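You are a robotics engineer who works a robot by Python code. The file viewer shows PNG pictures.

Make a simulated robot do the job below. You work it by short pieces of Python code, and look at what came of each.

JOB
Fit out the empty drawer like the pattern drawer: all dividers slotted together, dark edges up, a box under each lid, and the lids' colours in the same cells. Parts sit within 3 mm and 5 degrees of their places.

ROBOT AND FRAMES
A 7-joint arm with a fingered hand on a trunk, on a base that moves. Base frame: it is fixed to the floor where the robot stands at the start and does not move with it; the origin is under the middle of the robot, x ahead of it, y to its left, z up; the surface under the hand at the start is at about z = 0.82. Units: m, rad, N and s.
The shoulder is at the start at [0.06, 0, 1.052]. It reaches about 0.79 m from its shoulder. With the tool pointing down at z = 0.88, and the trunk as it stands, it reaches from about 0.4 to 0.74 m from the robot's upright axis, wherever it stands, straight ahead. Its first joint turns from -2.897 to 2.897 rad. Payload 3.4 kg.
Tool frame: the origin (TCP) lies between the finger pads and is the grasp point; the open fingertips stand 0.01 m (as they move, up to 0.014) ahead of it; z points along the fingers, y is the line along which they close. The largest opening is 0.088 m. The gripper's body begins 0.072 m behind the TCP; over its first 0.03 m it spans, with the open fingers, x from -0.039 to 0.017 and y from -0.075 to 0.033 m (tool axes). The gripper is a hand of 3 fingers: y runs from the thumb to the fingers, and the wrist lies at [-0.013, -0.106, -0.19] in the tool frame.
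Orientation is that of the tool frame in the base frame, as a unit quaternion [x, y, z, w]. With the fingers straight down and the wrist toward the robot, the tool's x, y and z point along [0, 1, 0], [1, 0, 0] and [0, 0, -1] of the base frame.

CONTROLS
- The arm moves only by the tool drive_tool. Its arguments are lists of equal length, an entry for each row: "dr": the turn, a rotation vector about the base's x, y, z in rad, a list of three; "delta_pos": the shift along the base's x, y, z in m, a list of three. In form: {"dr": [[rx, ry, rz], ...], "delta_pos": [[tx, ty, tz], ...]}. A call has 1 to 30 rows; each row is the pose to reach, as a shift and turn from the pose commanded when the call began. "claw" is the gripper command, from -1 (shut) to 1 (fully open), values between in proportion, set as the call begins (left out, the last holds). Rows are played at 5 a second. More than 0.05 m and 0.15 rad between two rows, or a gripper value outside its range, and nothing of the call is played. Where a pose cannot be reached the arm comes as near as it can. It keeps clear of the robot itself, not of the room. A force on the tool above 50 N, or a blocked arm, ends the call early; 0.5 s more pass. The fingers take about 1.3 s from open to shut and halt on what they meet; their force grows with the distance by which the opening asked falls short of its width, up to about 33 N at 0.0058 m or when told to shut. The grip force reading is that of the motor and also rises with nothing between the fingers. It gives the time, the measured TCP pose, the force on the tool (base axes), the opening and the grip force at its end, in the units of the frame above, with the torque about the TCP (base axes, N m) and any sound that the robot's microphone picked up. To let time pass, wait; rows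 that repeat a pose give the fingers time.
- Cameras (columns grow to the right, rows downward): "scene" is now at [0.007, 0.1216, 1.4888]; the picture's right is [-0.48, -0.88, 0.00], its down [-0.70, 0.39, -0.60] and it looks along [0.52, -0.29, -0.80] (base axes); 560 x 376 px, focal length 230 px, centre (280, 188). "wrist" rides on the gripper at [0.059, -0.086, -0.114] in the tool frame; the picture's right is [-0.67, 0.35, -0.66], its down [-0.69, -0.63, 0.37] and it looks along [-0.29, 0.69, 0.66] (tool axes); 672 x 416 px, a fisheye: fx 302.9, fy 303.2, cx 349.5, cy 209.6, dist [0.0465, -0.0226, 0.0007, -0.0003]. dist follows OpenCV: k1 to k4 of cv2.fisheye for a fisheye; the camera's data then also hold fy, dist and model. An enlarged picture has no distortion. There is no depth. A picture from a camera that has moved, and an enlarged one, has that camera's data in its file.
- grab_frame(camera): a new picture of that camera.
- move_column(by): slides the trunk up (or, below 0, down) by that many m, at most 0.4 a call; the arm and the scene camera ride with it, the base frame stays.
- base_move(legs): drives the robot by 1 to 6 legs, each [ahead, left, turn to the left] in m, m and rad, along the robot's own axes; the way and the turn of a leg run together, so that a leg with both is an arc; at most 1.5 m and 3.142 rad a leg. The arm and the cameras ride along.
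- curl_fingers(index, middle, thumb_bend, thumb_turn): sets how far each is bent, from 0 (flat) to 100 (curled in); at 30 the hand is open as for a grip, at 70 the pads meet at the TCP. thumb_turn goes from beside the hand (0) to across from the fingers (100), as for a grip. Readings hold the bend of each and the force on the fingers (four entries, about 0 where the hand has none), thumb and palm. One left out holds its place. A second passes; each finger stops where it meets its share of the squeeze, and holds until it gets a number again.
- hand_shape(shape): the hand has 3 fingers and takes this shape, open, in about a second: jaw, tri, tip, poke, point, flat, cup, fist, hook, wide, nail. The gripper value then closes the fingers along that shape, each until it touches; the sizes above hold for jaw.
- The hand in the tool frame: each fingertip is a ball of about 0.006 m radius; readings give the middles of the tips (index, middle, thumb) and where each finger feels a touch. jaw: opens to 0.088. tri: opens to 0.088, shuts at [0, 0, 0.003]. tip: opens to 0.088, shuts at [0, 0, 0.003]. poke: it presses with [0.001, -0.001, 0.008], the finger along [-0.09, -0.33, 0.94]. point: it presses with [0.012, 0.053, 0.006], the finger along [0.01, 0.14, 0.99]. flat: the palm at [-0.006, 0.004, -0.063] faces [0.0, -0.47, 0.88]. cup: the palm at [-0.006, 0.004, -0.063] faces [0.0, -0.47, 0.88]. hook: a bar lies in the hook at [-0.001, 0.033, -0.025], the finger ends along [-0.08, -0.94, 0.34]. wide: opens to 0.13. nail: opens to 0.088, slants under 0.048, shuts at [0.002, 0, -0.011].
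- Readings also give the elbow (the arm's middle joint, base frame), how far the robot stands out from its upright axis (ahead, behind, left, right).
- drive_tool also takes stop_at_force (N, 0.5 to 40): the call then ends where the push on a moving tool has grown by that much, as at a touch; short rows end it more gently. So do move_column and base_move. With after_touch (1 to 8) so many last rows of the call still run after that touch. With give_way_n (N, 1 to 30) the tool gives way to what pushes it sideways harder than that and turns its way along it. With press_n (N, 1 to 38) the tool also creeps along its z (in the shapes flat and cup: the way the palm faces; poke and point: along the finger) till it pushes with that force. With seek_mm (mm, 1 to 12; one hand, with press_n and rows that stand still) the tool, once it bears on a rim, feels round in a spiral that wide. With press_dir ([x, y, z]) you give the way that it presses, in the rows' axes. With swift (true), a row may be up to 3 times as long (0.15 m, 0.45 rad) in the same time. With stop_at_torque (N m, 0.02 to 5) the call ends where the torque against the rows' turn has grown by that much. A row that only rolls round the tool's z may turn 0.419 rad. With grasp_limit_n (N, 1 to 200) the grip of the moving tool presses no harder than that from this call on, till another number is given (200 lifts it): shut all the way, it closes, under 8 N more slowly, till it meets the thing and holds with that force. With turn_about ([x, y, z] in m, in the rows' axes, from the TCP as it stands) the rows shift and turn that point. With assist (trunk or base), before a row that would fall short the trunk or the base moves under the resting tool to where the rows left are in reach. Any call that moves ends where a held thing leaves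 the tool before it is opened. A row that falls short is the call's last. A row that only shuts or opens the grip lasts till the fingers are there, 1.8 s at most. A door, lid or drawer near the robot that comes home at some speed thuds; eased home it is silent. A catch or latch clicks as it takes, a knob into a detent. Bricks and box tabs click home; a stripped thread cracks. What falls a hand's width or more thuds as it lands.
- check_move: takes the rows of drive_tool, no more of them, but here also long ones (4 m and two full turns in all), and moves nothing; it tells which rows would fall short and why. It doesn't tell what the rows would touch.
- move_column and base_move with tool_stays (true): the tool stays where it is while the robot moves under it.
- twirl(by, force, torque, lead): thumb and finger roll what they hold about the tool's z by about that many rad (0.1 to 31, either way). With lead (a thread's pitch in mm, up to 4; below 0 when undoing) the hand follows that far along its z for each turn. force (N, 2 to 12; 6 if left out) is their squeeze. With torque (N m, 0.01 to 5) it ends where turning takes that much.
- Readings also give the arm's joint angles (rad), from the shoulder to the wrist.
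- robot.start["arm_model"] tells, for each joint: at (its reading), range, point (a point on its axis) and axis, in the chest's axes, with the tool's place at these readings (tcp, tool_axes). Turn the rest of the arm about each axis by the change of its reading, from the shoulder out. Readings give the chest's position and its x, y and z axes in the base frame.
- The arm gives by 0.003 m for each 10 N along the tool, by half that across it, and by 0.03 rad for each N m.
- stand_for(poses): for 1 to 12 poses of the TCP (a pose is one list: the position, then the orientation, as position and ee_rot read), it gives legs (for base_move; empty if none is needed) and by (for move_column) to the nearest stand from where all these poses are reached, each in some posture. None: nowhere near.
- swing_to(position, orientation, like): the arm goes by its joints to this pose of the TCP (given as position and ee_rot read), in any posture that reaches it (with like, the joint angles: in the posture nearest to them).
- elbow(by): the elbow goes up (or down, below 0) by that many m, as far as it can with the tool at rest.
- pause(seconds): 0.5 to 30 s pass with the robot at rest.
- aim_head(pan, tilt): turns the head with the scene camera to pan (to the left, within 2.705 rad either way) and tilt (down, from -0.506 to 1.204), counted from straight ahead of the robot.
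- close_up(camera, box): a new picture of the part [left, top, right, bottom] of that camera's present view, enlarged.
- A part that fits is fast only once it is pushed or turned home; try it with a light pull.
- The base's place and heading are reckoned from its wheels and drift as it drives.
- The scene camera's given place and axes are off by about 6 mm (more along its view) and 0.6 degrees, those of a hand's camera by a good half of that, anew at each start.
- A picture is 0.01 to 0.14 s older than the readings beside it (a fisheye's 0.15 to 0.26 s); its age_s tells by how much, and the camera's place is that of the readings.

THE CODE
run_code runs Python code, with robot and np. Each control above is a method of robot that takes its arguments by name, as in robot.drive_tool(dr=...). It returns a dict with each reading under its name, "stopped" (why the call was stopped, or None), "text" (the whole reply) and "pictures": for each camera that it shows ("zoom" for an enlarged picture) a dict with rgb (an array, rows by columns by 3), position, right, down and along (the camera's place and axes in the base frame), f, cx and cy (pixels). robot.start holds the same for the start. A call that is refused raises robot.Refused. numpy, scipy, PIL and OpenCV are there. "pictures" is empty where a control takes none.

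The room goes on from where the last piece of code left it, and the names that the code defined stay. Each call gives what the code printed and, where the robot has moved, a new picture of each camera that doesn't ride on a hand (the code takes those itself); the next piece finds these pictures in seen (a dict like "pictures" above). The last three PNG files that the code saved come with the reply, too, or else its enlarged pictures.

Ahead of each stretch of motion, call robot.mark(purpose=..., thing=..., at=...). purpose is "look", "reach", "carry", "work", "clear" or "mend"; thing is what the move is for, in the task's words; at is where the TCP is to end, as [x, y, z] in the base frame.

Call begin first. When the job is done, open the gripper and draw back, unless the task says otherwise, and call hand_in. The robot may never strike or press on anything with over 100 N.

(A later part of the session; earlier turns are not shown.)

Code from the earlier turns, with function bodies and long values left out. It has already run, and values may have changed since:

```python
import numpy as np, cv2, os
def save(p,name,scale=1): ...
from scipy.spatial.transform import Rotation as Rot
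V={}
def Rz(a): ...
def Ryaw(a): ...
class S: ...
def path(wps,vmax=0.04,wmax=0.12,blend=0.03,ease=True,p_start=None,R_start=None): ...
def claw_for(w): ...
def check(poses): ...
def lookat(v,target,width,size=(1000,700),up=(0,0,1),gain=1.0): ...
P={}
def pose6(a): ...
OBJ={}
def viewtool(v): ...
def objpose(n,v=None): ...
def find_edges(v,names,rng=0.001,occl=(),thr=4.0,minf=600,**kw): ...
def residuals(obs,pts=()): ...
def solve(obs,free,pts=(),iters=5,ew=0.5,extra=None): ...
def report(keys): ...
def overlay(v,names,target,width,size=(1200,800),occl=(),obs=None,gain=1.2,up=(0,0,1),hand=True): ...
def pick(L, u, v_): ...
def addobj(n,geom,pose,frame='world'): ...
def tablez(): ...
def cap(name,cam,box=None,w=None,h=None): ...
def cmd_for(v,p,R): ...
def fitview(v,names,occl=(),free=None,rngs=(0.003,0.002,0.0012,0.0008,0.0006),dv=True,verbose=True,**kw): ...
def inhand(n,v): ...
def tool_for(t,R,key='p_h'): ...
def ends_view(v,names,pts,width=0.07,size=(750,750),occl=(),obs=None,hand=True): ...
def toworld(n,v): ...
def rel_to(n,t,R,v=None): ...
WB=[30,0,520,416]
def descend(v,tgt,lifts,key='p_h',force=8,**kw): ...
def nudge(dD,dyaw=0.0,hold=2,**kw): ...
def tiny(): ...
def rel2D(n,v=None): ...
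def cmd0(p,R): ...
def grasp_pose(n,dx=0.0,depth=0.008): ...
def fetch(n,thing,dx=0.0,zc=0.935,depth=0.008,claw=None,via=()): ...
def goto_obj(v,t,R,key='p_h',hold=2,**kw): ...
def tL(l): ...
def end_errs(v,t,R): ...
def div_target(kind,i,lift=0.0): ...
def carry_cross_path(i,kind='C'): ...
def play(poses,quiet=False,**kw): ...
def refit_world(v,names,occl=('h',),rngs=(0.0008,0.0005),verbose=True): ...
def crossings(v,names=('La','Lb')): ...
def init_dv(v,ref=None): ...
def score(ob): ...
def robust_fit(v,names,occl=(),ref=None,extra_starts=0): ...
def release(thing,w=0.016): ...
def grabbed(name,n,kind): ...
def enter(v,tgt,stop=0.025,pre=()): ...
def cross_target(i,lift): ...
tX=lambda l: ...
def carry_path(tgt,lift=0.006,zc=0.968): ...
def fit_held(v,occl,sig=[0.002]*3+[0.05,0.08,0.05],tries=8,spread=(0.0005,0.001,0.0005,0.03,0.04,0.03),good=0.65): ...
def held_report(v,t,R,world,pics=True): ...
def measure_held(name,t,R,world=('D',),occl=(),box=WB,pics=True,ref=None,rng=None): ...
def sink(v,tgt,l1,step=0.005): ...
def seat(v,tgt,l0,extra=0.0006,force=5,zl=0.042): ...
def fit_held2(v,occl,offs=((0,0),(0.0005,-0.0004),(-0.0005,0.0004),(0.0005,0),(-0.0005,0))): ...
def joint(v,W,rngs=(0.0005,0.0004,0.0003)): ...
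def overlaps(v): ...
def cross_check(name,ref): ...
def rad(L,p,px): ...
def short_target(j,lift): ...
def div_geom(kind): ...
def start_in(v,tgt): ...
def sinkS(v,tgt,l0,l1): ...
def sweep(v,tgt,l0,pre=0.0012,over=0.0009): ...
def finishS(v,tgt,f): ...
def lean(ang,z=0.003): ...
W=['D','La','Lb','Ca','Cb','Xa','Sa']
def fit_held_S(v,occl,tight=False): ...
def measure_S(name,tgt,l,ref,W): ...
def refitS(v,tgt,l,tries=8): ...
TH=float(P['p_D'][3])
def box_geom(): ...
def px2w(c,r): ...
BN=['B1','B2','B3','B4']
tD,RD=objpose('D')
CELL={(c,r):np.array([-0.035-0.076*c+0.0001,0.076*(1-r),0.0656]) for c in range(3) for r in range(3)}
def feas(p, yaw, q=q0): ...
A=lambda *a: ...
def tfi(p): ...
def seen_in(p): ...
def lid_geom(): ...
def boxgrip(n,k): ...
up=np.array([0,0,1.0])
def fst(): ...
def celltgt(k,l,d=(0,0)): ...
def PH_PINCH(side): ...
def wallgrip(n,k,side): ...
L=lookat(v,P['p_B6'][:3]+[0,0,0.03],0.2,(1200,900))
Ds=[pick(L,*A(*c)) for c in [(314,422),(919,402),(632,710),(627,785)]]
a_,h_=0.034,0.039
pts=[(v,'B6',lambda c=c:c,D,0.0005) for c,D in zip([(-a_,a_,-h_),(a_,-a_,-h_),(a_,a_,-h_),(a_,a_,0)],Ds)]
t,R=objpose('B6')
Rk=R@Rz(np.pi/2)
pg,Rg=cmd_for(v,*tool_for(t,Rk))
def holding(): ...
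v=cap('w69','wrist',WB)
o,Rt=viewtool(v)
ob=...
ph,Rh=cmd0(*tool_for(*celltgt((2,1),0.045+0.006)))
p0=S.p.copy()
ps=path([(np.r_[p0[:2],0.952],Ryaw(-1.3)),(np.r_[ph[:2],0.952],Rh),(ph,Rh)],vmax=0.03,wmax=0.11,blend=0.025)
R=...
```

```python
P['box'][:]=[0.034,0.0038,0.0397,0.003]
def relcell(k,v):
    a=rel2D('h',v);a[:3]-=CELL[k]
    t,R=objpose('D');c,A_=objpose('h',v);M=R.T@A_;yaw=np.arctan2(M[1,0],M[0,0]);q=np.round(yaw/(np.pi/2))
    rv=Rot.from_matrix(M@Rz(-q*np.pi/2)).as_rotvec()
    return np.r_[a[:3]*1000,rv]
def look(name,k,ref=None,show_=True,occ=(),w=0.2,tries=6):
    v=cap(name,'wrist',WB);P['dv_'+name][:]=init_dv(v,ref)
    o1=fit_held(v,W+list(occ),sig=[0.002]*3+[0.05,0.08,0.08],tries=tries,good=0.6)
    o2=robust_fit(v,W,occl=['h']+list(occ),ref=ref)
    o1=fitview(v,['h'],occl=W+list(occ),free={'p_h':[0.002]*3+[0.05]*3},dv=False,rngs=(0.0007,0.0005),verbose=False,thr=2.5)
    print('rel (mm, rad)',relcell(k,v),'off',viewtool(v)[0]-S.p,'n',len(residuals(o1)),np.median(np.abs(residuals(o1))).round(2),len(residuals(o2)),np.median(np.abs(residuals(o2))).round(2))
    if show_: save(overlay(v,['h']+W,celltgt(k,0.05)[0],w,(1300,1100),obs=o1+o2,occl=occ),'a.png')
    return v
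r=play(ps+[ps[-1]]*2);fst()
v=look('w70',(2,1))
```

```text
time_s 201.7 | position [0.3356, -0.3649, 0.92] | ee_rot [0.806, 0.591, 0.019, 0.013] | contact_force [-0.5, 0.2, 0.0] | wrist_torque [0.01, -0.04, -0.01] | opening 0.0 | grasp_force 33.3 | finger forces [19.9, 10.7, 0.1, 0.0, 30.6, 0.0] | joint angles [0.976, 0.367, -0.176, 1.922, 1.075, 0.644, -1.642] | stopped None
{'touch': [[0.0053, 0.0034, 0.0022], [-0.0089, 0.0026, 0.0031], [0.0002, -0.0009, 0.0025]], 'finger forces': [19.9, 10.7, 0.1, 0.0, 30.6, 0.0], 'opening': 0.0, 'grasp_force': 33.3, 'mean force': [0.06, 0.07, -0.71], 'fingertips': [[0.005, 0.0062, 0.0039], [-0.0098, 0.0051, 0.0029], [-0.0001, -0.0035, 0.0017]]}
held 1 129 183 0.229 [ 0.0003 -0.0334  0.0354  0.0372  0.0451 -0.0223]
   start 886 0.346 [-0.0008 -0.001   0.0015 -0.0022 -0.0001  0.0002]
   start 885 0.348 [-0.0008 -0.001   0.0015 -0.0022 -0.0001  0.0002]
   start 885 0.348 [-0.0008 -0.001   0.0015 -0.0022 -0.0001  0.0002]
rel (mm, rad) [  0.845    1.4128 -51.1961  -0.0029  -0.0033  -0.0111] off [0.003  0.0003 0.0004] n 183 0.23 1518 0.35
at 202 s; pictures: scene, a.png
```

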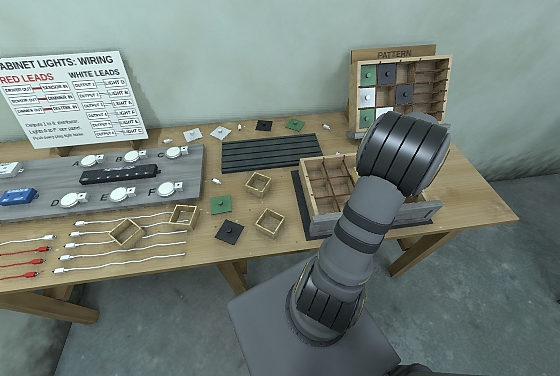

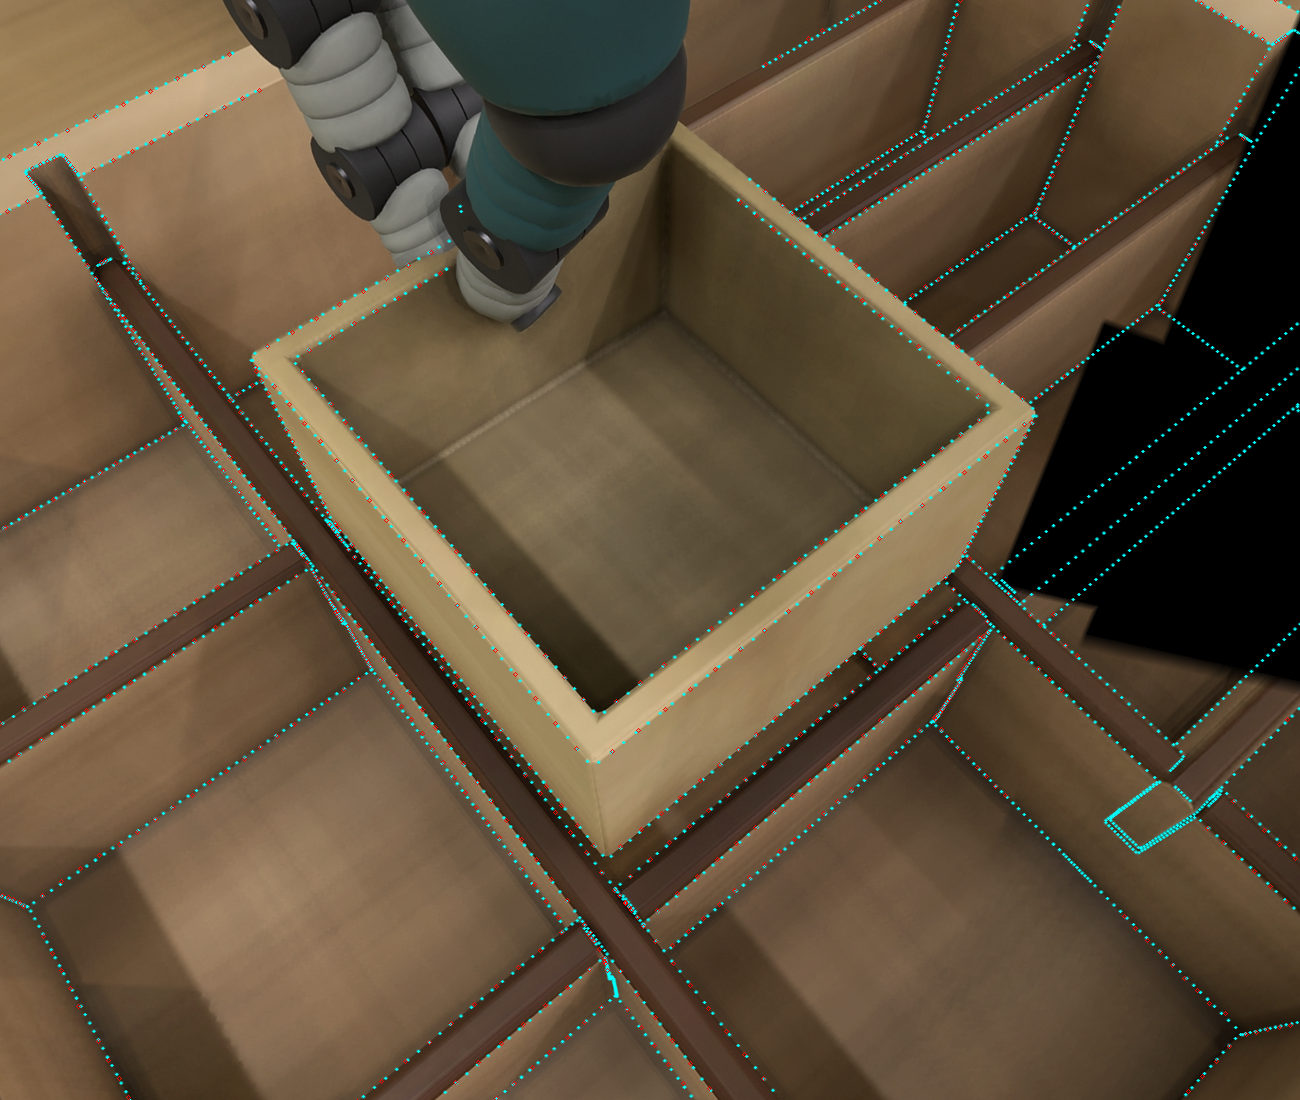

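```python
k=(2,1)
r=descend(v,lambda l:celltgt(k,l),[0.049,0.047,0.0445,0.041,0.038,0.038,0.038],force=4);fst()
v=look('w71',k,ref=V['w70'])
```

```text
time_s 203.2 | position [0.3329, -0.3667, 0.9078] | ee_rot [0.809, 0.587, 0.02, 0.014] | contact_force [-0.1, -0.4, 0.0] | wrist_torque [0.0, 0.0, -0.01] | opening 0.0 | grasp_force 33.0 | finger forces [20.1, 10.7, 0.0, 0.1, 30.6, 0.0] | joint angles [0.993, 0.394, -0.162, 1.934, 1.124, 0.621, -1.698] | stopped None
{'touch': [[0.0056, 0.0015, 0.0032], [-0.0094, 0.0028, 0.0027], [-0.0002, -0.0005, 0.0017]], 'finger forces': [20.1, 10.7, 0.0, 0.1, 30.6, 0.0], 'opening': 0.0, 'grasp_force': 33.0, 'mean force': [0.04, 0.04, -0.45], 'fingertips': [[0.005, 0.0062, 0.0039], [-0.0098, 0.0051, 0.0029], [-0.0001, -0.0035, 0.0017]]}
held 1 117 174 0.229 [-0.0001 -0.0336  0.0353  0.0236  0.0493 -0.0204]
   start 838 0.384 [ 0.0006 -0.0005 -0.      0.      0.0007  0.0001]
   start 840 0.381 [ 0.0006 -0.0005 -0.      0.      0.0007  0.0001]
   start 840 0.381 [ 0.0006 -0.0005 -0.      0.      0.0007  0.0001]
rel (mm, rad) [ -0.2253   0.0549 -38.2073   0.0006  -0.0011  -0.0154] off [0.0033 0.0006 0.0006] n 178 0.22 1493 0.38
at 203 s; pictures: scene, a.png
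```

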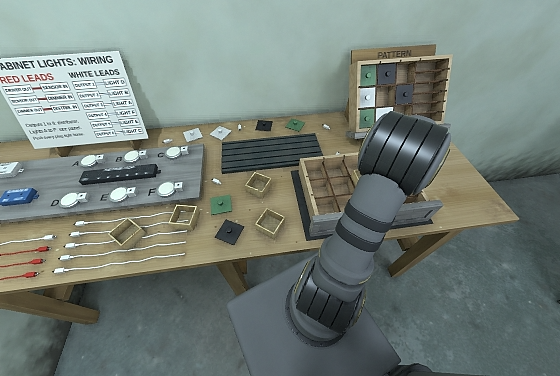

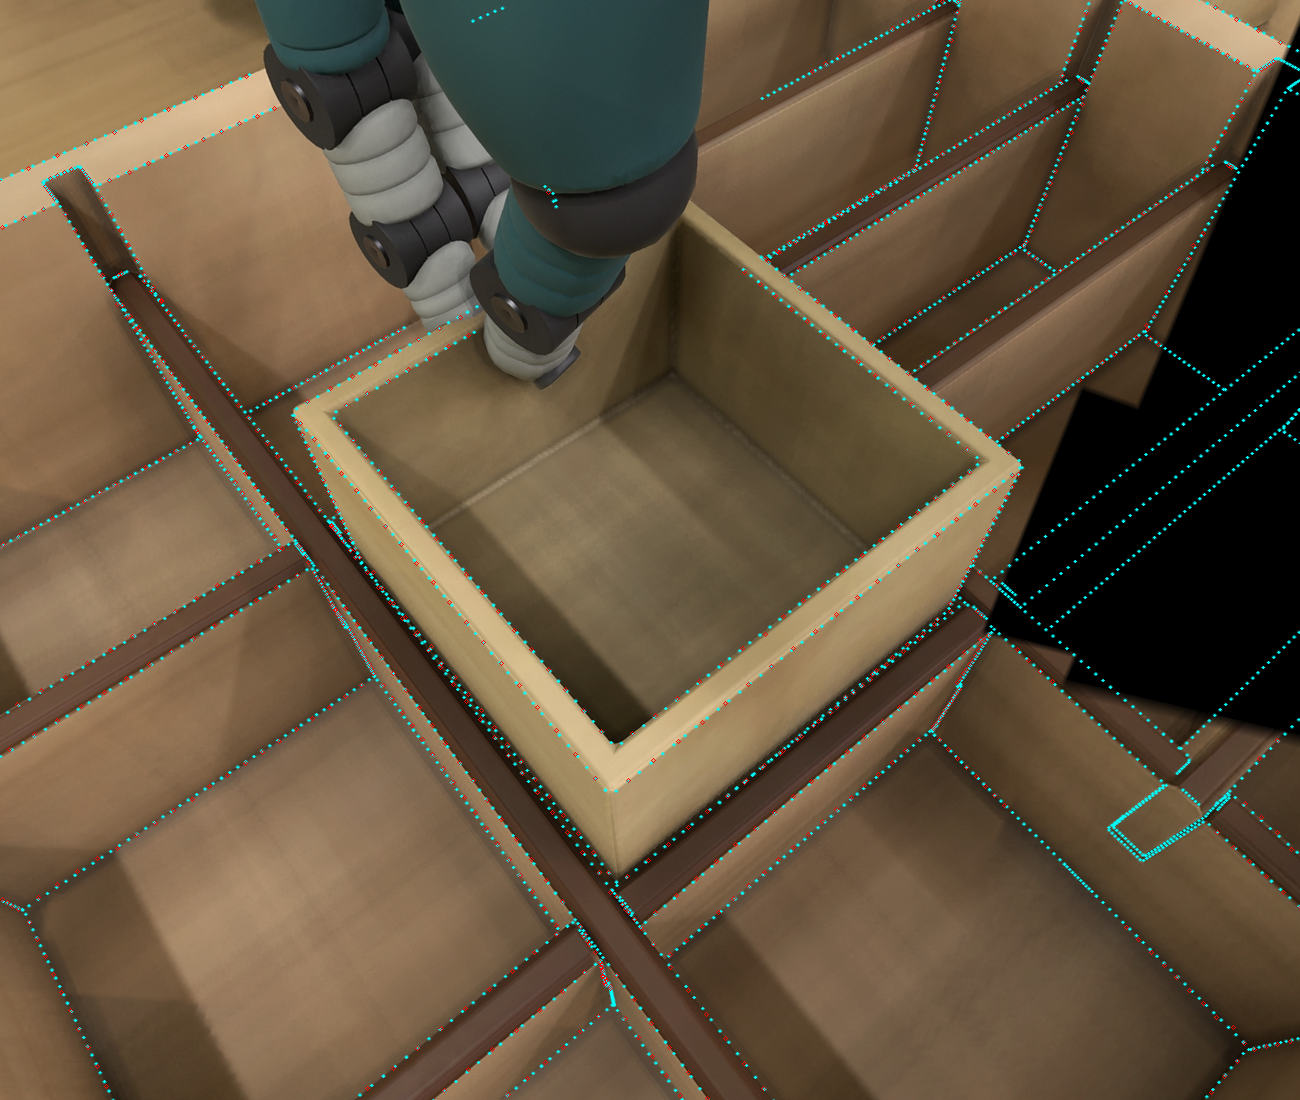

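```python
r=descend(v,lambda l:celltgt(k,l),[0.034,0.029,0.024,0.020,0.018,0.018],force=4);fst()
robot.mark(purpose='clear',thing='box',at=[float(x) for x in S.p+up*0.03])
r=play([(S.p,S.R),(S.p,S.R),(S.p+up*0.008,S.R),(S.p+up*0.018,S.R)],claw=claw_for(0.02));print(r['text'][-60:])
v=cap('w72','wrist',WB);P['dv_w72'][:]=init_dv(v,V['w71'])
addobj('b21',box_geom,[*CELL[k],0,0,0],'D')
ob=robust_fit(v,W,occl=['b21'],ref=V['w71'])
o1=fitview(v,['b21'],occl=W,free={'p_b21':[0.001,0.001,0.002,0.02,0.02,0.02]},dv=False,rngs=(0.0015,0.001,0.0006));print((P['p_b21'][:3]-CELL[k])*1000)
save(overlay(v,['b21'],celltgt(k,0.04)[0],0.16,(1200,1000),obs=o1,occl=W),'a.png')
```

```text
time_s 204.7 | position [0.3332, -0.3665, 0.8862] | ee_rot [0.814, 0.58, 0.025, 0.013] | contact_force [-0.4, 1.4, -0.4] | wrist_torque [0.0, -0.01, 0.0] | opening 0.0 | grasp_force 32.8 | finger forces [19.6, 11.3, 0.0, 0.0, 31.0, 0.0] | joint angles [1.018, 0.442, -0.136, 1.944, 1.208, 0.59, -1.777] | stopped None
{'touch': [[0.0051, 0.003, 0.0026], [-0.0095, 0.0033, 0.0029], [-0.0003, -0.0017, 0.0015]], 'finger forces': [19.6, 11.3, 0.0, 0.0, 31.0, 0.0], 'opening': 0.0, 'grasp_force': 32.8, 'mean force': None, 'fingertips': [[0.005, 0.0062, 0.0039], [-0.0092, 0.0056, 0.0034], [-0.0001, -0.0035, 0.0017]]}
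time_s 206.9 | position [0.3341, -0.3655, 0.9048] | ee_rot [0.814, 0.58, 0.025, 0.013] | contact_force [0.6, 0.1, -0.1] | wrist_torque [0.01, 0.02, -0.04] | opening 0.0213 | grasp_force 0.0 | finger forces [0.0, 0.0, 0.0, 0.1, 0.0, 0.0] | joint angles [0.997, 0.401, -0.159, 1.936, 1.141, 0.613, -1.695] | stopped None
1], [-0.0006, -0.0001, 1.0]]
head pan, tilt: [-0.501, 0.932]
   start 868 0.401 [-0.0004 -0.0018  0.0007  0.001   0.     -0.0013]
   start 868 0.401 [-0.0004 -0.0018  0.0007  0.001   0.     -0.0013]
   start 867 0.402 [-0.0004 -0.0018  0.0007  0.001   0.     -0.0013]
w72 (131, 0.4457193485801528, 0.8244274809160306) {'b21': 131}
p_b21      [-0.1866  0.0001  0.0653 -0.0065 -0.0077  0.0042] +- [0.0003 0.0003 0.0003 0.0027 0.006  0.0054]
[ 0.3486  0.0758 -0.2918]
at 207 s; pictures: scene, a.png
```

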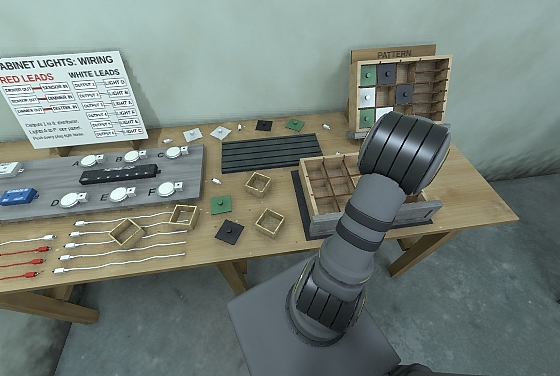

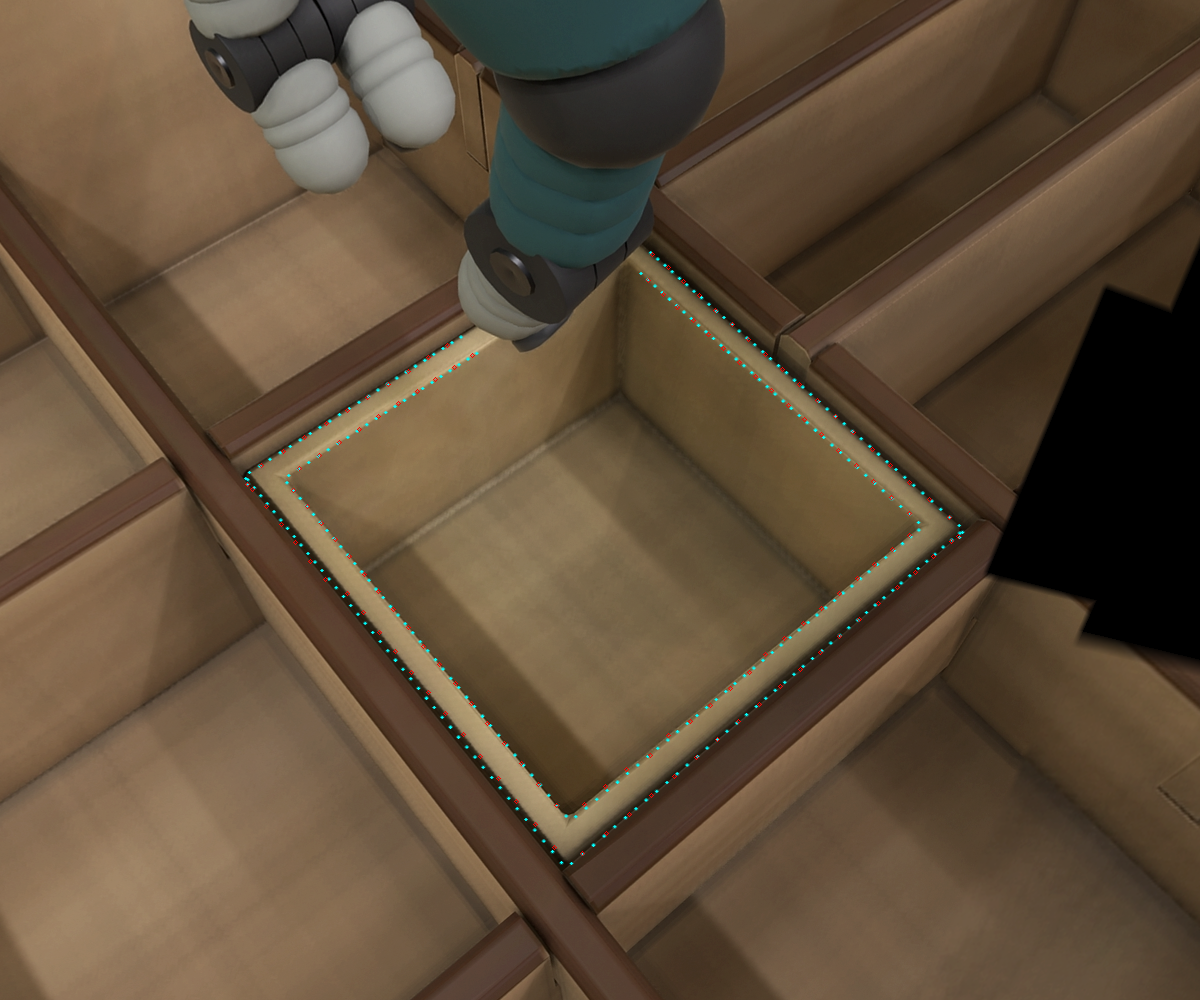

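```python
q_=np.array(S.last['joint angles'])
np.set_printoptions(precision=2,suppress=True,linewidth=170)
def fz(p,yaw):
    q,e,m,j=feas(p,yaw,q_);return '%s e%.3f'%(q,e)
for k,opts in {(0,2):[(0,1),(1,-1)],(1,2):[(0,1),(1,1),(1,-1)],(0,1):[(0,1),(0,-1),(1,-1)],(0,0):[(0,-1),(1,-1)],(1,0):[(0,-1),(1,1),(1,-1)]}.items():
    for m,side in opts:
        P['p_h'][:]=PH_PINCH(side);t,R=celltgt(k,0.018);p,Rt=tool_for(t,Ryaw(TH+m*np.pi/2))
        print(k,m,side,p,fz(p,TH+m*np.pi/2),fz(p+up*0.07,TH+m*np.pi/2))
for n in BN:
    for kk in (0,1,2):
        for side in (1,-1):
            p,Rt=wallgrip(n,kk,side);y=P['p_'+n][3]+kk*np.pi/2
            print(n,kk,side,round(y,2),p,fz(p,y),fz(p+up*0.09,y))
np.set_printoptions(precision=4,suppress=True,linewidth=170)
tiny()
```

```text
(0, 2) 0 1 [ 0.32 -0.2   0.89] [ 0.83 -0.03 -0.01  2.57  1.53  0.29 -1.93] e0.007 [ 0.81 -0.27 -0.03  2.51  0.74  0.42 -1.1 ] e0.000
(0, 2) 1 -1 [ 0.27 -0.22  0.89] [ 1.    0.39 -0.04  1.99  0.53  1.25 -2.56] e0.000 [ 0.99  0.24 -0.06  1.94  0.5   1.43 -2.45] e0.000
(1, 2) 0 1 [ 0.29 -0.27  0.89] [ 0.97  0.11 -0.12  2.4   1.32  0.44 -1.91] e0.000 [ 0.89 -0.1  -0.19  2.34  0.84  0.54 -1.39] e0.000
(1, 2) 1 1 [ 0.27 -0.23  0.89] [ 1.01  0.42 -0.05  1.96  0.52  1.27 -2.57] e0.000 [ 1.    0.26 -0.06  1.91  0.49  1.44 -2.47] e0.000
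(1, 2) 1 -1 [ 0.25 -0.29  0.89] [ 1.1   0.55 -0.09  1.74  0.47  1.39 -2.63] e0.000 [ 1.09  0.42 -0.1   1.69  0.45  1.55 -2.54] e0.000
(0, 1) 0 1 [ 0.39 -0.22  0.89] [ 0.75  0.19  0.04  2.3   1.37  0.22 -1.67] e0.000 [ 0.62 -0.   -0.1   2.24  0.66  0.36 -0.93] e0.000
(0, 1) 0 -1 [ 0.33 -0.2   0.89] [ 0.82 -0.    0.01  2.54  1.53  0.27 -1.91] e0.000 [ 0.78 -0.23 -0.03  2.47  0.74  0.4  -1.08] e0.000
(0, 1) 1 -1 [ 0.34 -0.24  0.89] [ 0.92  0.58  0.    1.69  0.55  1.3  -2.41] e0.000 [ 0.92  0.45 -0.01  1.64  0.54  1.45 -2.32] e0.000
(0, 0) 0 -1 [ 0.4  -0.23  0.89] [ 0.74  0.22  0.03  2.26  1.32  0.21 -1.61] e0.000 [ 0.59  0.03 -0.12  2.2   0.65  0.36 -0.91] e0.000
(0, 0) 1 -1 [ 0.42 -0.27  0.89] [ 0.85  0.81  0.02  1.3   0.56  1.4  -2.26] e0.000 [ 0.85  0.7   0.02  1.24  0.55  1.54 -2.17] e0.000
(1, 0) 0 -1 [ 0.37 -0.3   0.89] [ 0.85  0.32 -0.07  2.11  1.2   0.37 -1.63] e0.000 [ 0.73  0.15 -0.19  2.06  0.81  0.5  -1.21] e0.000
(1, 0) 1 1 [ 0.41 -0.28  0.89] [ 0.87  0.83  0.01  1.26  0.55  1.42 -2.27] e0.000 [ 0.87  0.73  0.01  1.2   0.54  1.56 -2.18] e0.000
(1, 0) 1 -1 [ 0.39 -0.34  0.89] [ 0.95  0.99 -0.03  0.98  0.53  1.58 -2.3 ] e0.000 [ 0.96  0.91 -0.02  0.9   0.53  1.72 -2.21] e0.000
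B1 0 1 -0.95 [ 0.51 -0.07  0.86] [-1.04  1.13 -1.31  1.95  1.05  0.55  0.29] e0.000 [-0.99  0.58 -1.17  1.91  0.04  0.56  0.92] e0.000
B1 0 -1 -0.95 [ 0.47 -0.02  0.86] [ 0.23  0.44  0.43  2.1   1.85 -0.78 -1.01] e0.000 [-0.52  0.19 -0.37  2.05 -0.78  0.76  1.65] e0.000
B1 1 1 0.62 [ 0.52 -0.03  0.86] [ 0.43  0.54  0.2   1.9   0.96  0.48 -1.72] e0.000 [ 0.4   0.33  0.17  1.85  0.74  0.66 -1.4 ] e0.000
B1 1 -1 0.62 [ 0.46 -0.06  0.86] [ 0.58  0.43  0.2   2.07  1.05  0.53 -1.93] e0.000 [ 0.54  0.2   0.15  2.03  0.82  0.72 -1.6 ] e0.000
B1 2 1 2.2 [ 0.47 -0.02  0.86] [ 0.37  0.87  0.26  1.33  0.25  1.44 -2.44] e0.000 [ 0.39  0.72  0.3   1.28  0.26  1.62 -2.36] e0.000
B1 2 -1 2.2 [ 0.51 -0.07  0.86] [ 0.38  1.08  0.21  0.93  0.22  1.64 -2.47] e0.000 [ 0.39  0.96  0.24  0.86  0.23  1.83 -2.39] e0.000
B2 0 1 -1.02 [ 0.35 -0.04  0.86] [-1.59  0.55 -1.41  2.57  2.86 -0.28 -1.6 ] e0.005 [ 1.16 -0.74  1.17  2.51  0.22  0.6   0.88] e0.000
B2 0 -1 -1.02 [0.32 0.01 0.86] [ 1.18 -0.53  1.65  2.57  2.86 -0.44 -1.37] e0.038 [ 1.02 -1.16  1.19  2.56  0.63  0.89  0.71] e0.000
B2 1 1 0.55 [0.36 0.   0.86] [ 0.58  0.08  0.31  2.57  1.56  0.43 -2.28] e0.014 [ 0.54 -0.26  0.26  2.53  0.99  0.64 -1.58] e0.000
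B2 1 -1 0.55 [ 0.31 -0.03  0.86] [ 0.71 -0.1   0.19  2.57  1.37  0.59 -2.29] e0.109 [ 0.67 -0.45  0.14  2.57  0.92  0.82 -1.71] e0.056
B2 2 1 2.12 [0.32 0.01 0.86] [ 0.51  0.38  0.33  2.17  0.39  1.09 -2.57] e0.000 [ 0.54  0.13  0.34  2.13  0.43  1.37 -2.5 ] e0.000
B2 2 -1 2.12 [ 0.35 -0.04  0.86] [ 0.56  0.5   0.26  1.96  0.3   1.21 -2.61] e0.000 [ 0.58  0.29  0.28  1.92  0.33  1.46 -2.54] e0.000
B3 0 1 -0.59 [0.51 0.2  0.86] [-0.13  0.77  0.62  1.66  1.82 -1.04 -1.12] e0.000 [-0.01  0.62  0.8   1.62 -1.19  1.18  1.83] e0.000
B3 0 -1 -0.59 [0.46 0.24 0.86] [-0.21  0.73  0.68  1.76  1.84 -1.12 -0.98] e0.000 [ 1.43 -0.99  1.75  1.72  0.48  0.89  0.94] e0.000
B3 1 1 0.98 [0.5  0.25 0.86] [-0.2   0.63  0.21  1.74  0.79  0.35 -1.34] e0.000 [-0.06  0.46  0.39  1.69  0.4   0.51 -0.92] e0.000
B3 1 -1 0.98 [0.47 0.19 0.86] [ 0.05  0.5   0.36  1.99  0.95  0.32 -1.61] e0.000 [ 0.15  0.29  0.46  1.94  0.6   0.51 -1.18] e0.000
B3 2 1 2.55 [0.46 0.24 0.86] [-0.13  1.04  0.43  1.07  0.17  1.44 -2.17] e0.000 [-0.11  0.91  0.5   1.01  0.17  1.61 -2.07] e0.000
B3 2 -1 2.55 [0.51 0.2  0.86] [-0.16  1.28  0.38  0.59  0.15  1.7  -2.22] e0.000 [-0.18  1.21  0.42  0.43  0.15  1.91 -2.12] e0.000
B4 0 1 -1.09 [0.53 0.36 0.86] [-0.78  1.47  0.5   0.22  2.05 -1.69 -1.18] e0.027 [-0.78  1.36  0.82  0.17 -1.44  1.86  1.86] e0.032
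B4 0 -1 -1.09 [0.5  0.42 0.86] [-0.81  1.38  0.56  0.42  2.02 -1.69 -1.01] e0.046 [ 2.04 -1.37  1.88  0.34  0.59  1.78  1.76] e0.055
B4 1 1 0.48 [0.54 0.4  0.86] [-0.65  0.98  0.13  1.11  2.61 -0.47 -2.53] e0.000 [-0.42  0.91  0.58  1.05 -0.86  0.75  0.67] e0.000
B4 1 -1 0.48 [0.48 0.37 0.86] [-0.89  0.74 -0.17  1.54  2.86 -0.26 -2.58] e0.000 [ 1.91 -0.67  2.48  1.49  0.42  0.49  0.02] e0.000
B4 2 1 2.05 [0.49 0.42 0.86] [-0.53  1.39  0.32  0.36  0.33  1.32 -1.54] e0.017 [-0.52  1.27  0.43  0.31  0.21  1.46 -1.43] e0.023
B4 2 -1 2.05 [0.52 0.36 0.86] [-0.42  1.4   0.32  0.34  0.33  1.4  -1.63] e0.015 [-0.42  1.28  0.4   0.29  0.25  1.54 -1.52] e0.020
at 207 s; pictures: z.png
```

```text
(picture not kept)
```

```python
OFF=np.array([0.0033,0.0004,0.0004])
def PH_PINCH(side):
    M=Rot.from_rotvec([0.045,-0.02,0]).as_matrix();c=np.array([-0.001,-0.0015,0.0028])+Rz(0.04)@M@[0,-side*0.0321,0.0397-0.005]
    return np.r_[c,0.04,0.045,-0.02]
def yawof(R): return np.arctan2(R[1,1],R[0,1])
def Rmix(Ra,Rb,s): return Rot.from_rotvec(Rot.from_matrix(Rb@Ra.T).as_rotvec()*s).as_matrix()@Ra
def transit(pe,Re,zs,vmax=0.04,wmax=0.13,blend=0.03,via=None,zend=None):
    p0=S.p.copy();z2=zs if zend is None else zend
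    wp=[(np.r_[p0[:2],max(zs,p0[2]+1e-3)],Rmix(S.R,Re,0.06))]
    if via is not None: wp.append((np.r_[via,zs],Rmix(S.R,Re,0.55)))
    wp+=[(np.r_[pe[:2],max(z2,pe[2]+1e-3)],Re),(pe,Re)]
    return path(wp,vmax=vmax,wmax=wmax,blend=blend)
NV=[73]
def nv(): NV[0]+=1;return 'w%d'%(NV[0]-1)
LOOSE=['B1','B2','B3','B4','B5','Wa','Wb','Kf','Gf','Gn','Kn']
def approach_box(n,k,side,zs=0.935,zend=0.91):
    pg,Rg=cmd0(*wallgrip(n,k,side));ps=transit(pg+up*0.02,Rg,zs,zend=zend)
    c=check(ps+[(pg,Rg),(pg+up*0.045,Rg),(pg+up*0.09,Rg)]);print(len(ps),c[:300])
    if not c.startswith('every'): return None
    robot.mark(purpose='reach',thing='box',at=[float(x) for x in pg])
    r=play(ps+[ps[-1]]*2,claw=claw_for(0.02))
    v=cap(nv(),'wrist',WB);ob=robust_fit(v,[n]);
    oth=[m for m in LOOSE if m!=n and np.linalg.norm(P['p_'+m][:2]-pg[:2])<0.35]
    ob=fitview(v,[n]+oth+['D'],occl=W[1:],free={'p_'+n:[0.001,0.001,0.0002,0.01,0.002,0.002]},rngs=(0.002,0.001,0.0006))
    print('off',viewtool(v)[0]-S.p,inhand(n,v))
    save(overlay(v,[n]+oth+['D'],P['p_'+n][:3]+[0,0,0.03],0.25,(1200,900),obs=ob),'a.png');return v
v=approach_box('B1',1,1)
```

```text
13 every row is in reach
fingertips at the last pose, as now bent (base frame): [[0.526, -0.013, 0.948], [0.535, -0.024, 0.947], [0.504, -0.036, 0.947]]
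time_s 210.7 | position [0.5162, -0.0268, 0.8792] | ee_rot [0.439, 0.898, 0.026, 0.005] | contact_force [0.0, 0.1, -0.1] | wrist_torque [0.01, -0.01, 0.01] | opening 0.0213 | grasp_force 0.1 | finger forces [0.0, 0.0, 0.1, 0.0, 0.0, 0.0] | joint angles [0.49, 0.496, 0.237, 1.897, 0.974, 0.557, -1.758] | stopped None
   start 134 0.263 [ 0.0004  0.0036 -0.0011  0.0006  0.0002  0.0009]
   start 134 0.268 [ 0.0004  0.0036 -0.0011  0.0006  0.0002  0.0009]
   start 134 0.266 [ 0.0004  0.0036 -0.0011  0.0006  0.0002  0.0009]
w73 (791, 0.48835336376928934, 0.943109987357775) {'B1': 188, 'B2': 36, 'B3': 179, 'Wb': 2, 'Kf': 136, 'Gn': 139, 'Kn': 111}
p_B1       [ 0.49   -0.0469  0.8212 -0.9454 -0.0011  0.002 ] +- [0.0001 0.0001 0.0001 0.0015 0.0015 0.0015]
dv_w73     [ 0.0006 -0.0002 -0.0011 -0.     -0.0001  0.0002] +- [0.0005 0.0007 0.0003 0.0001 0.0001 0.0002]
off [0.0032 0.001  0.0003] [-0.0015 -0.0371  0.0557  1.6062 -0.0202 -0.052 ]
at 211 s; pictures: scene, a.png
```

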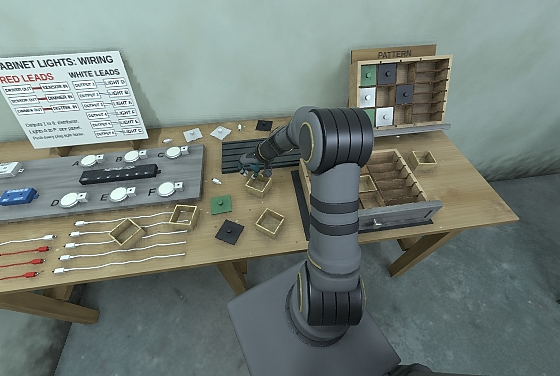

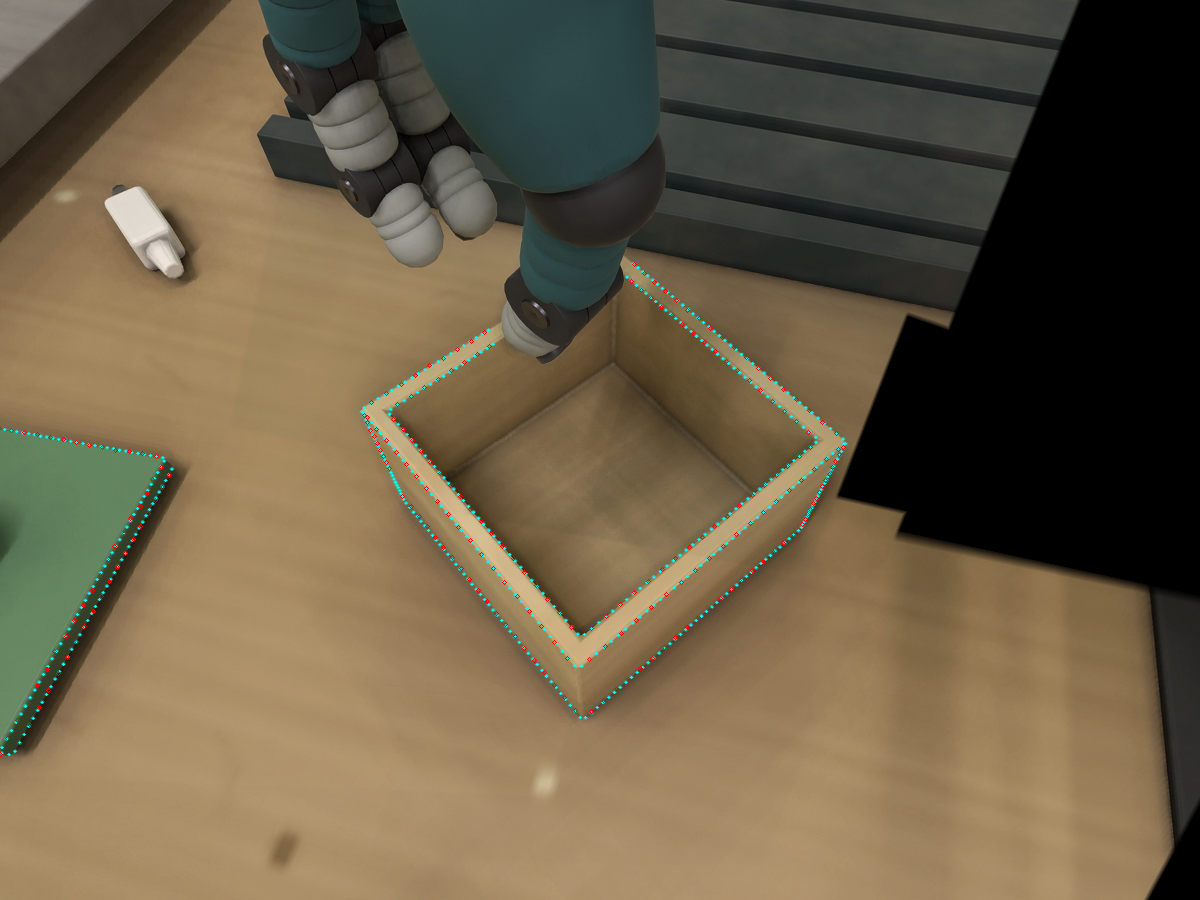

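```python
def ct(k,l,m,d=(0,0)):
    t,R=objpose('D');return t+R@(CELL[k]+[d[0],d[1],-l]),R@Rz(-m*np.pi/2)
def bias(k): return np.array([-0.0015*(k[0]==0),0.0015*((k[1]==2)-(k[1]==0))])
def grab_box(v,n,kk,side,k,m,zs=0.955,via=None,what='box'):
    t,R=objpose(n);P['p_h'][:]=PH_PINCH(side);OBJ['h']['geom']=box_geom
    pg,Rg=cmd_for(v,*tool_for(t,Ryaw(P['p_'+n][3]+kk*np.pi/2)));print('corr',pg-S.p)
    ps=path([(pg+up*0.01,Rg),(pg,Rg)],vmax=0.009,blend=0.002,ease=False)
    r=play(ps+[ps[-1]],quiet=True)
    r=play([(S.p,S.R)],claw=-1,quiet=True);fst()
    if not holding(): print('NOT HOLDING');return None
    ph,Rh=cmd0(*tool_for(*ct(k,0.0656+0.006,m,bias(k))))
    ps=transit(ph,Rh,zs,vmax=0.035,wmax=0.11,blend=0.025,via=via)
    c=check(ps)
    if not c.startswith('every'): print(c);return None
    robot.mark(purpose='carry',thing='box',at=[float(x) for x in ph-up*0.054])
    r=play(ps+[ps[-1]]*2);fst()
    if not holding(): print('LOST');return None
    LOOSE.remove(n)
    return look(nv(),k,occ=PLACED)
PLACED=['b21']
v=grab_box(v,'B1',1,1,(1,2),1,zs=0.962)
```

```text
corr [-0.     -0.0008 -0.0201]
{'touch': [[0.0051, 0.001, 0.0032], [-0.0078, 0.0001, 0.0027], [-0.0002, -0.0027, 0.002]], 'finger forces': [12.9, 9.3, 0.1, 0.0, 22.0, 0.0], 'opening': 0.0001, 'grasp_force': 33.6, 'mean force': [-0.01, -0.01, 0.0], 'fingertips': [[0.0037, 0.0042, 0.0031], [-0.0075, 0.0041, 0.0026], [0.0004, -0.0061, 0.0024]]}
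time_s 217.1 | position [0.2698, -0.2267, 0.9415] | ee_rot [0.156, 0.987, 0.025, -0.001] | contact_force [-0.3, 0.1, 0.2] | wrist_torque [0.02, 0.03, 0.01] | opening 0.0001 | grasp_force 32.1 | finger forces [20.0, 12.4, 0.1, 0.0, 32.4, 0.0] | joint angles [0.977, 0.346, -0.099, 1.868, 0.51, 1.477, -2.527] | stopped None
{'touch': [[0.0055, 0.0026, 0.0027], [-0.0084, 0.0001, 0.0036], [0.001, -0.0029, 0.0022]], 'finger forces': [20.0, 12.4, 0.1, 0.0, 32.4, 0.0], 'opening': 0.0001, 'grasp_force': 32.1, 'mean force': [-0.05, -0.25, -0.47], 'fingertips': [[0.0049, 0.005, 0.0031], [-0.0101, 0.0029, 0.0034], [0.001, -0.0058, 0.0015]]}
held 1 123 186 0.274 [ 0.0053 -0.0352  0.0356  0.1702  0.0506  0.0121]
   start 476 0.359 [ 0.0006 -0.0003  0.0001 -0.0008  0.0008 -0.0006]
   start 476 0.362 [ 0.0006 -0.0003  0.0001 -0.0008  0.0008 -0.0006]
   start 476 0.362 [ 0.0006 -0.0003  0.0001 -0.0008  0.0008 -0.0006]
rel (mm, rad) [ -0.2885  -4.641  -71.7857   0.0322   0.0006   0.1312] off [0.0026 0.0004 0.0003] n 186 0.27 808 0.36
at 217 s; pictures: scene, a.png
```

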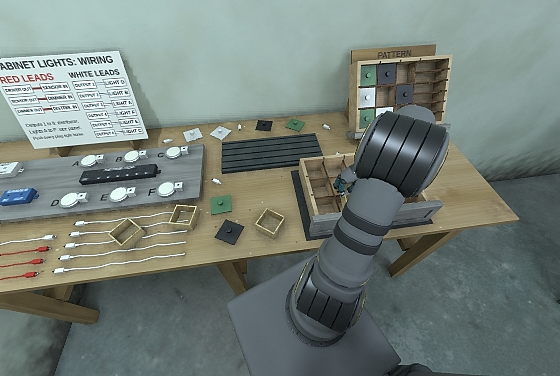

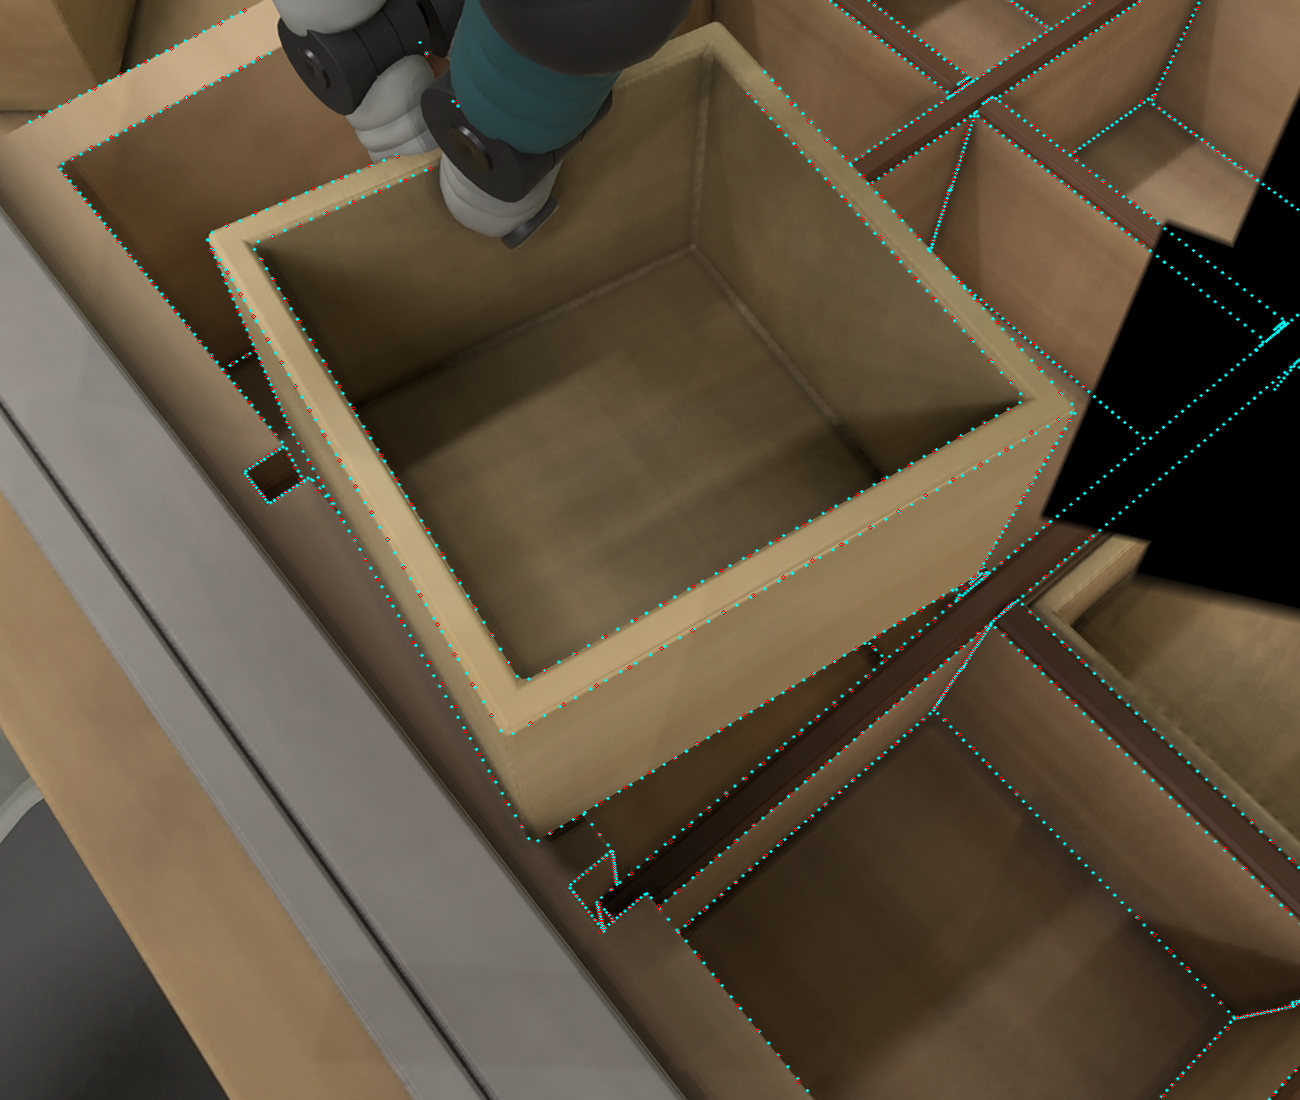

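```python
k=(1,2);m=1
r=goto_obj(v,*ct(k,0.0656+0.003,m,bias(k)),vmax=0.004,wmax=0.05,hold=2)
v=look(nv(),k,ref=v,occ=PLACED)
```

```text
time_s 218.6 | position [0.2709, -0.2253, 0.9377] | ee_rot [0.094, 0.995, 0.021, 0.012] | contact_force [-0.9, 1.4, -1.6] | wrist_torque [0.06, 0.0, -0.01] | opening 0.0001 | grasp_force 33.0 | finger forces [19.3, 13.7, 0.1, 0.1, 32.9, 0.0] | joint angles [0.97, 0.363, -0.08, 1.85, 0.468, 1.494, -2.616] | stopped None
held 1 130 182 0.226 [ 0.0053 -0.0351  0.0356  0.1769  0.0477  0.009 ]
   start 518 0.332 [ 0.0006  0.0022 -0.0009 -0.0016 -0.0009  0.    ]
   start 517 0.331 [ 0.0006  0.0022 -0.0009 -0.0016 -0.0009  0.    ]
   start 518 0.333 [ 0.0006  0.0022 -0.0009 -0.0016 -0.0009  0.    ]
rel (mm, rad) [  0.9469   1.6302 -68.8339  -0.0005   0.0012   0.0131] off [0.0033 0.0011 0.0005] n 183 0.23 865 0.33
at 219 s; pictures: scene, a.png
```

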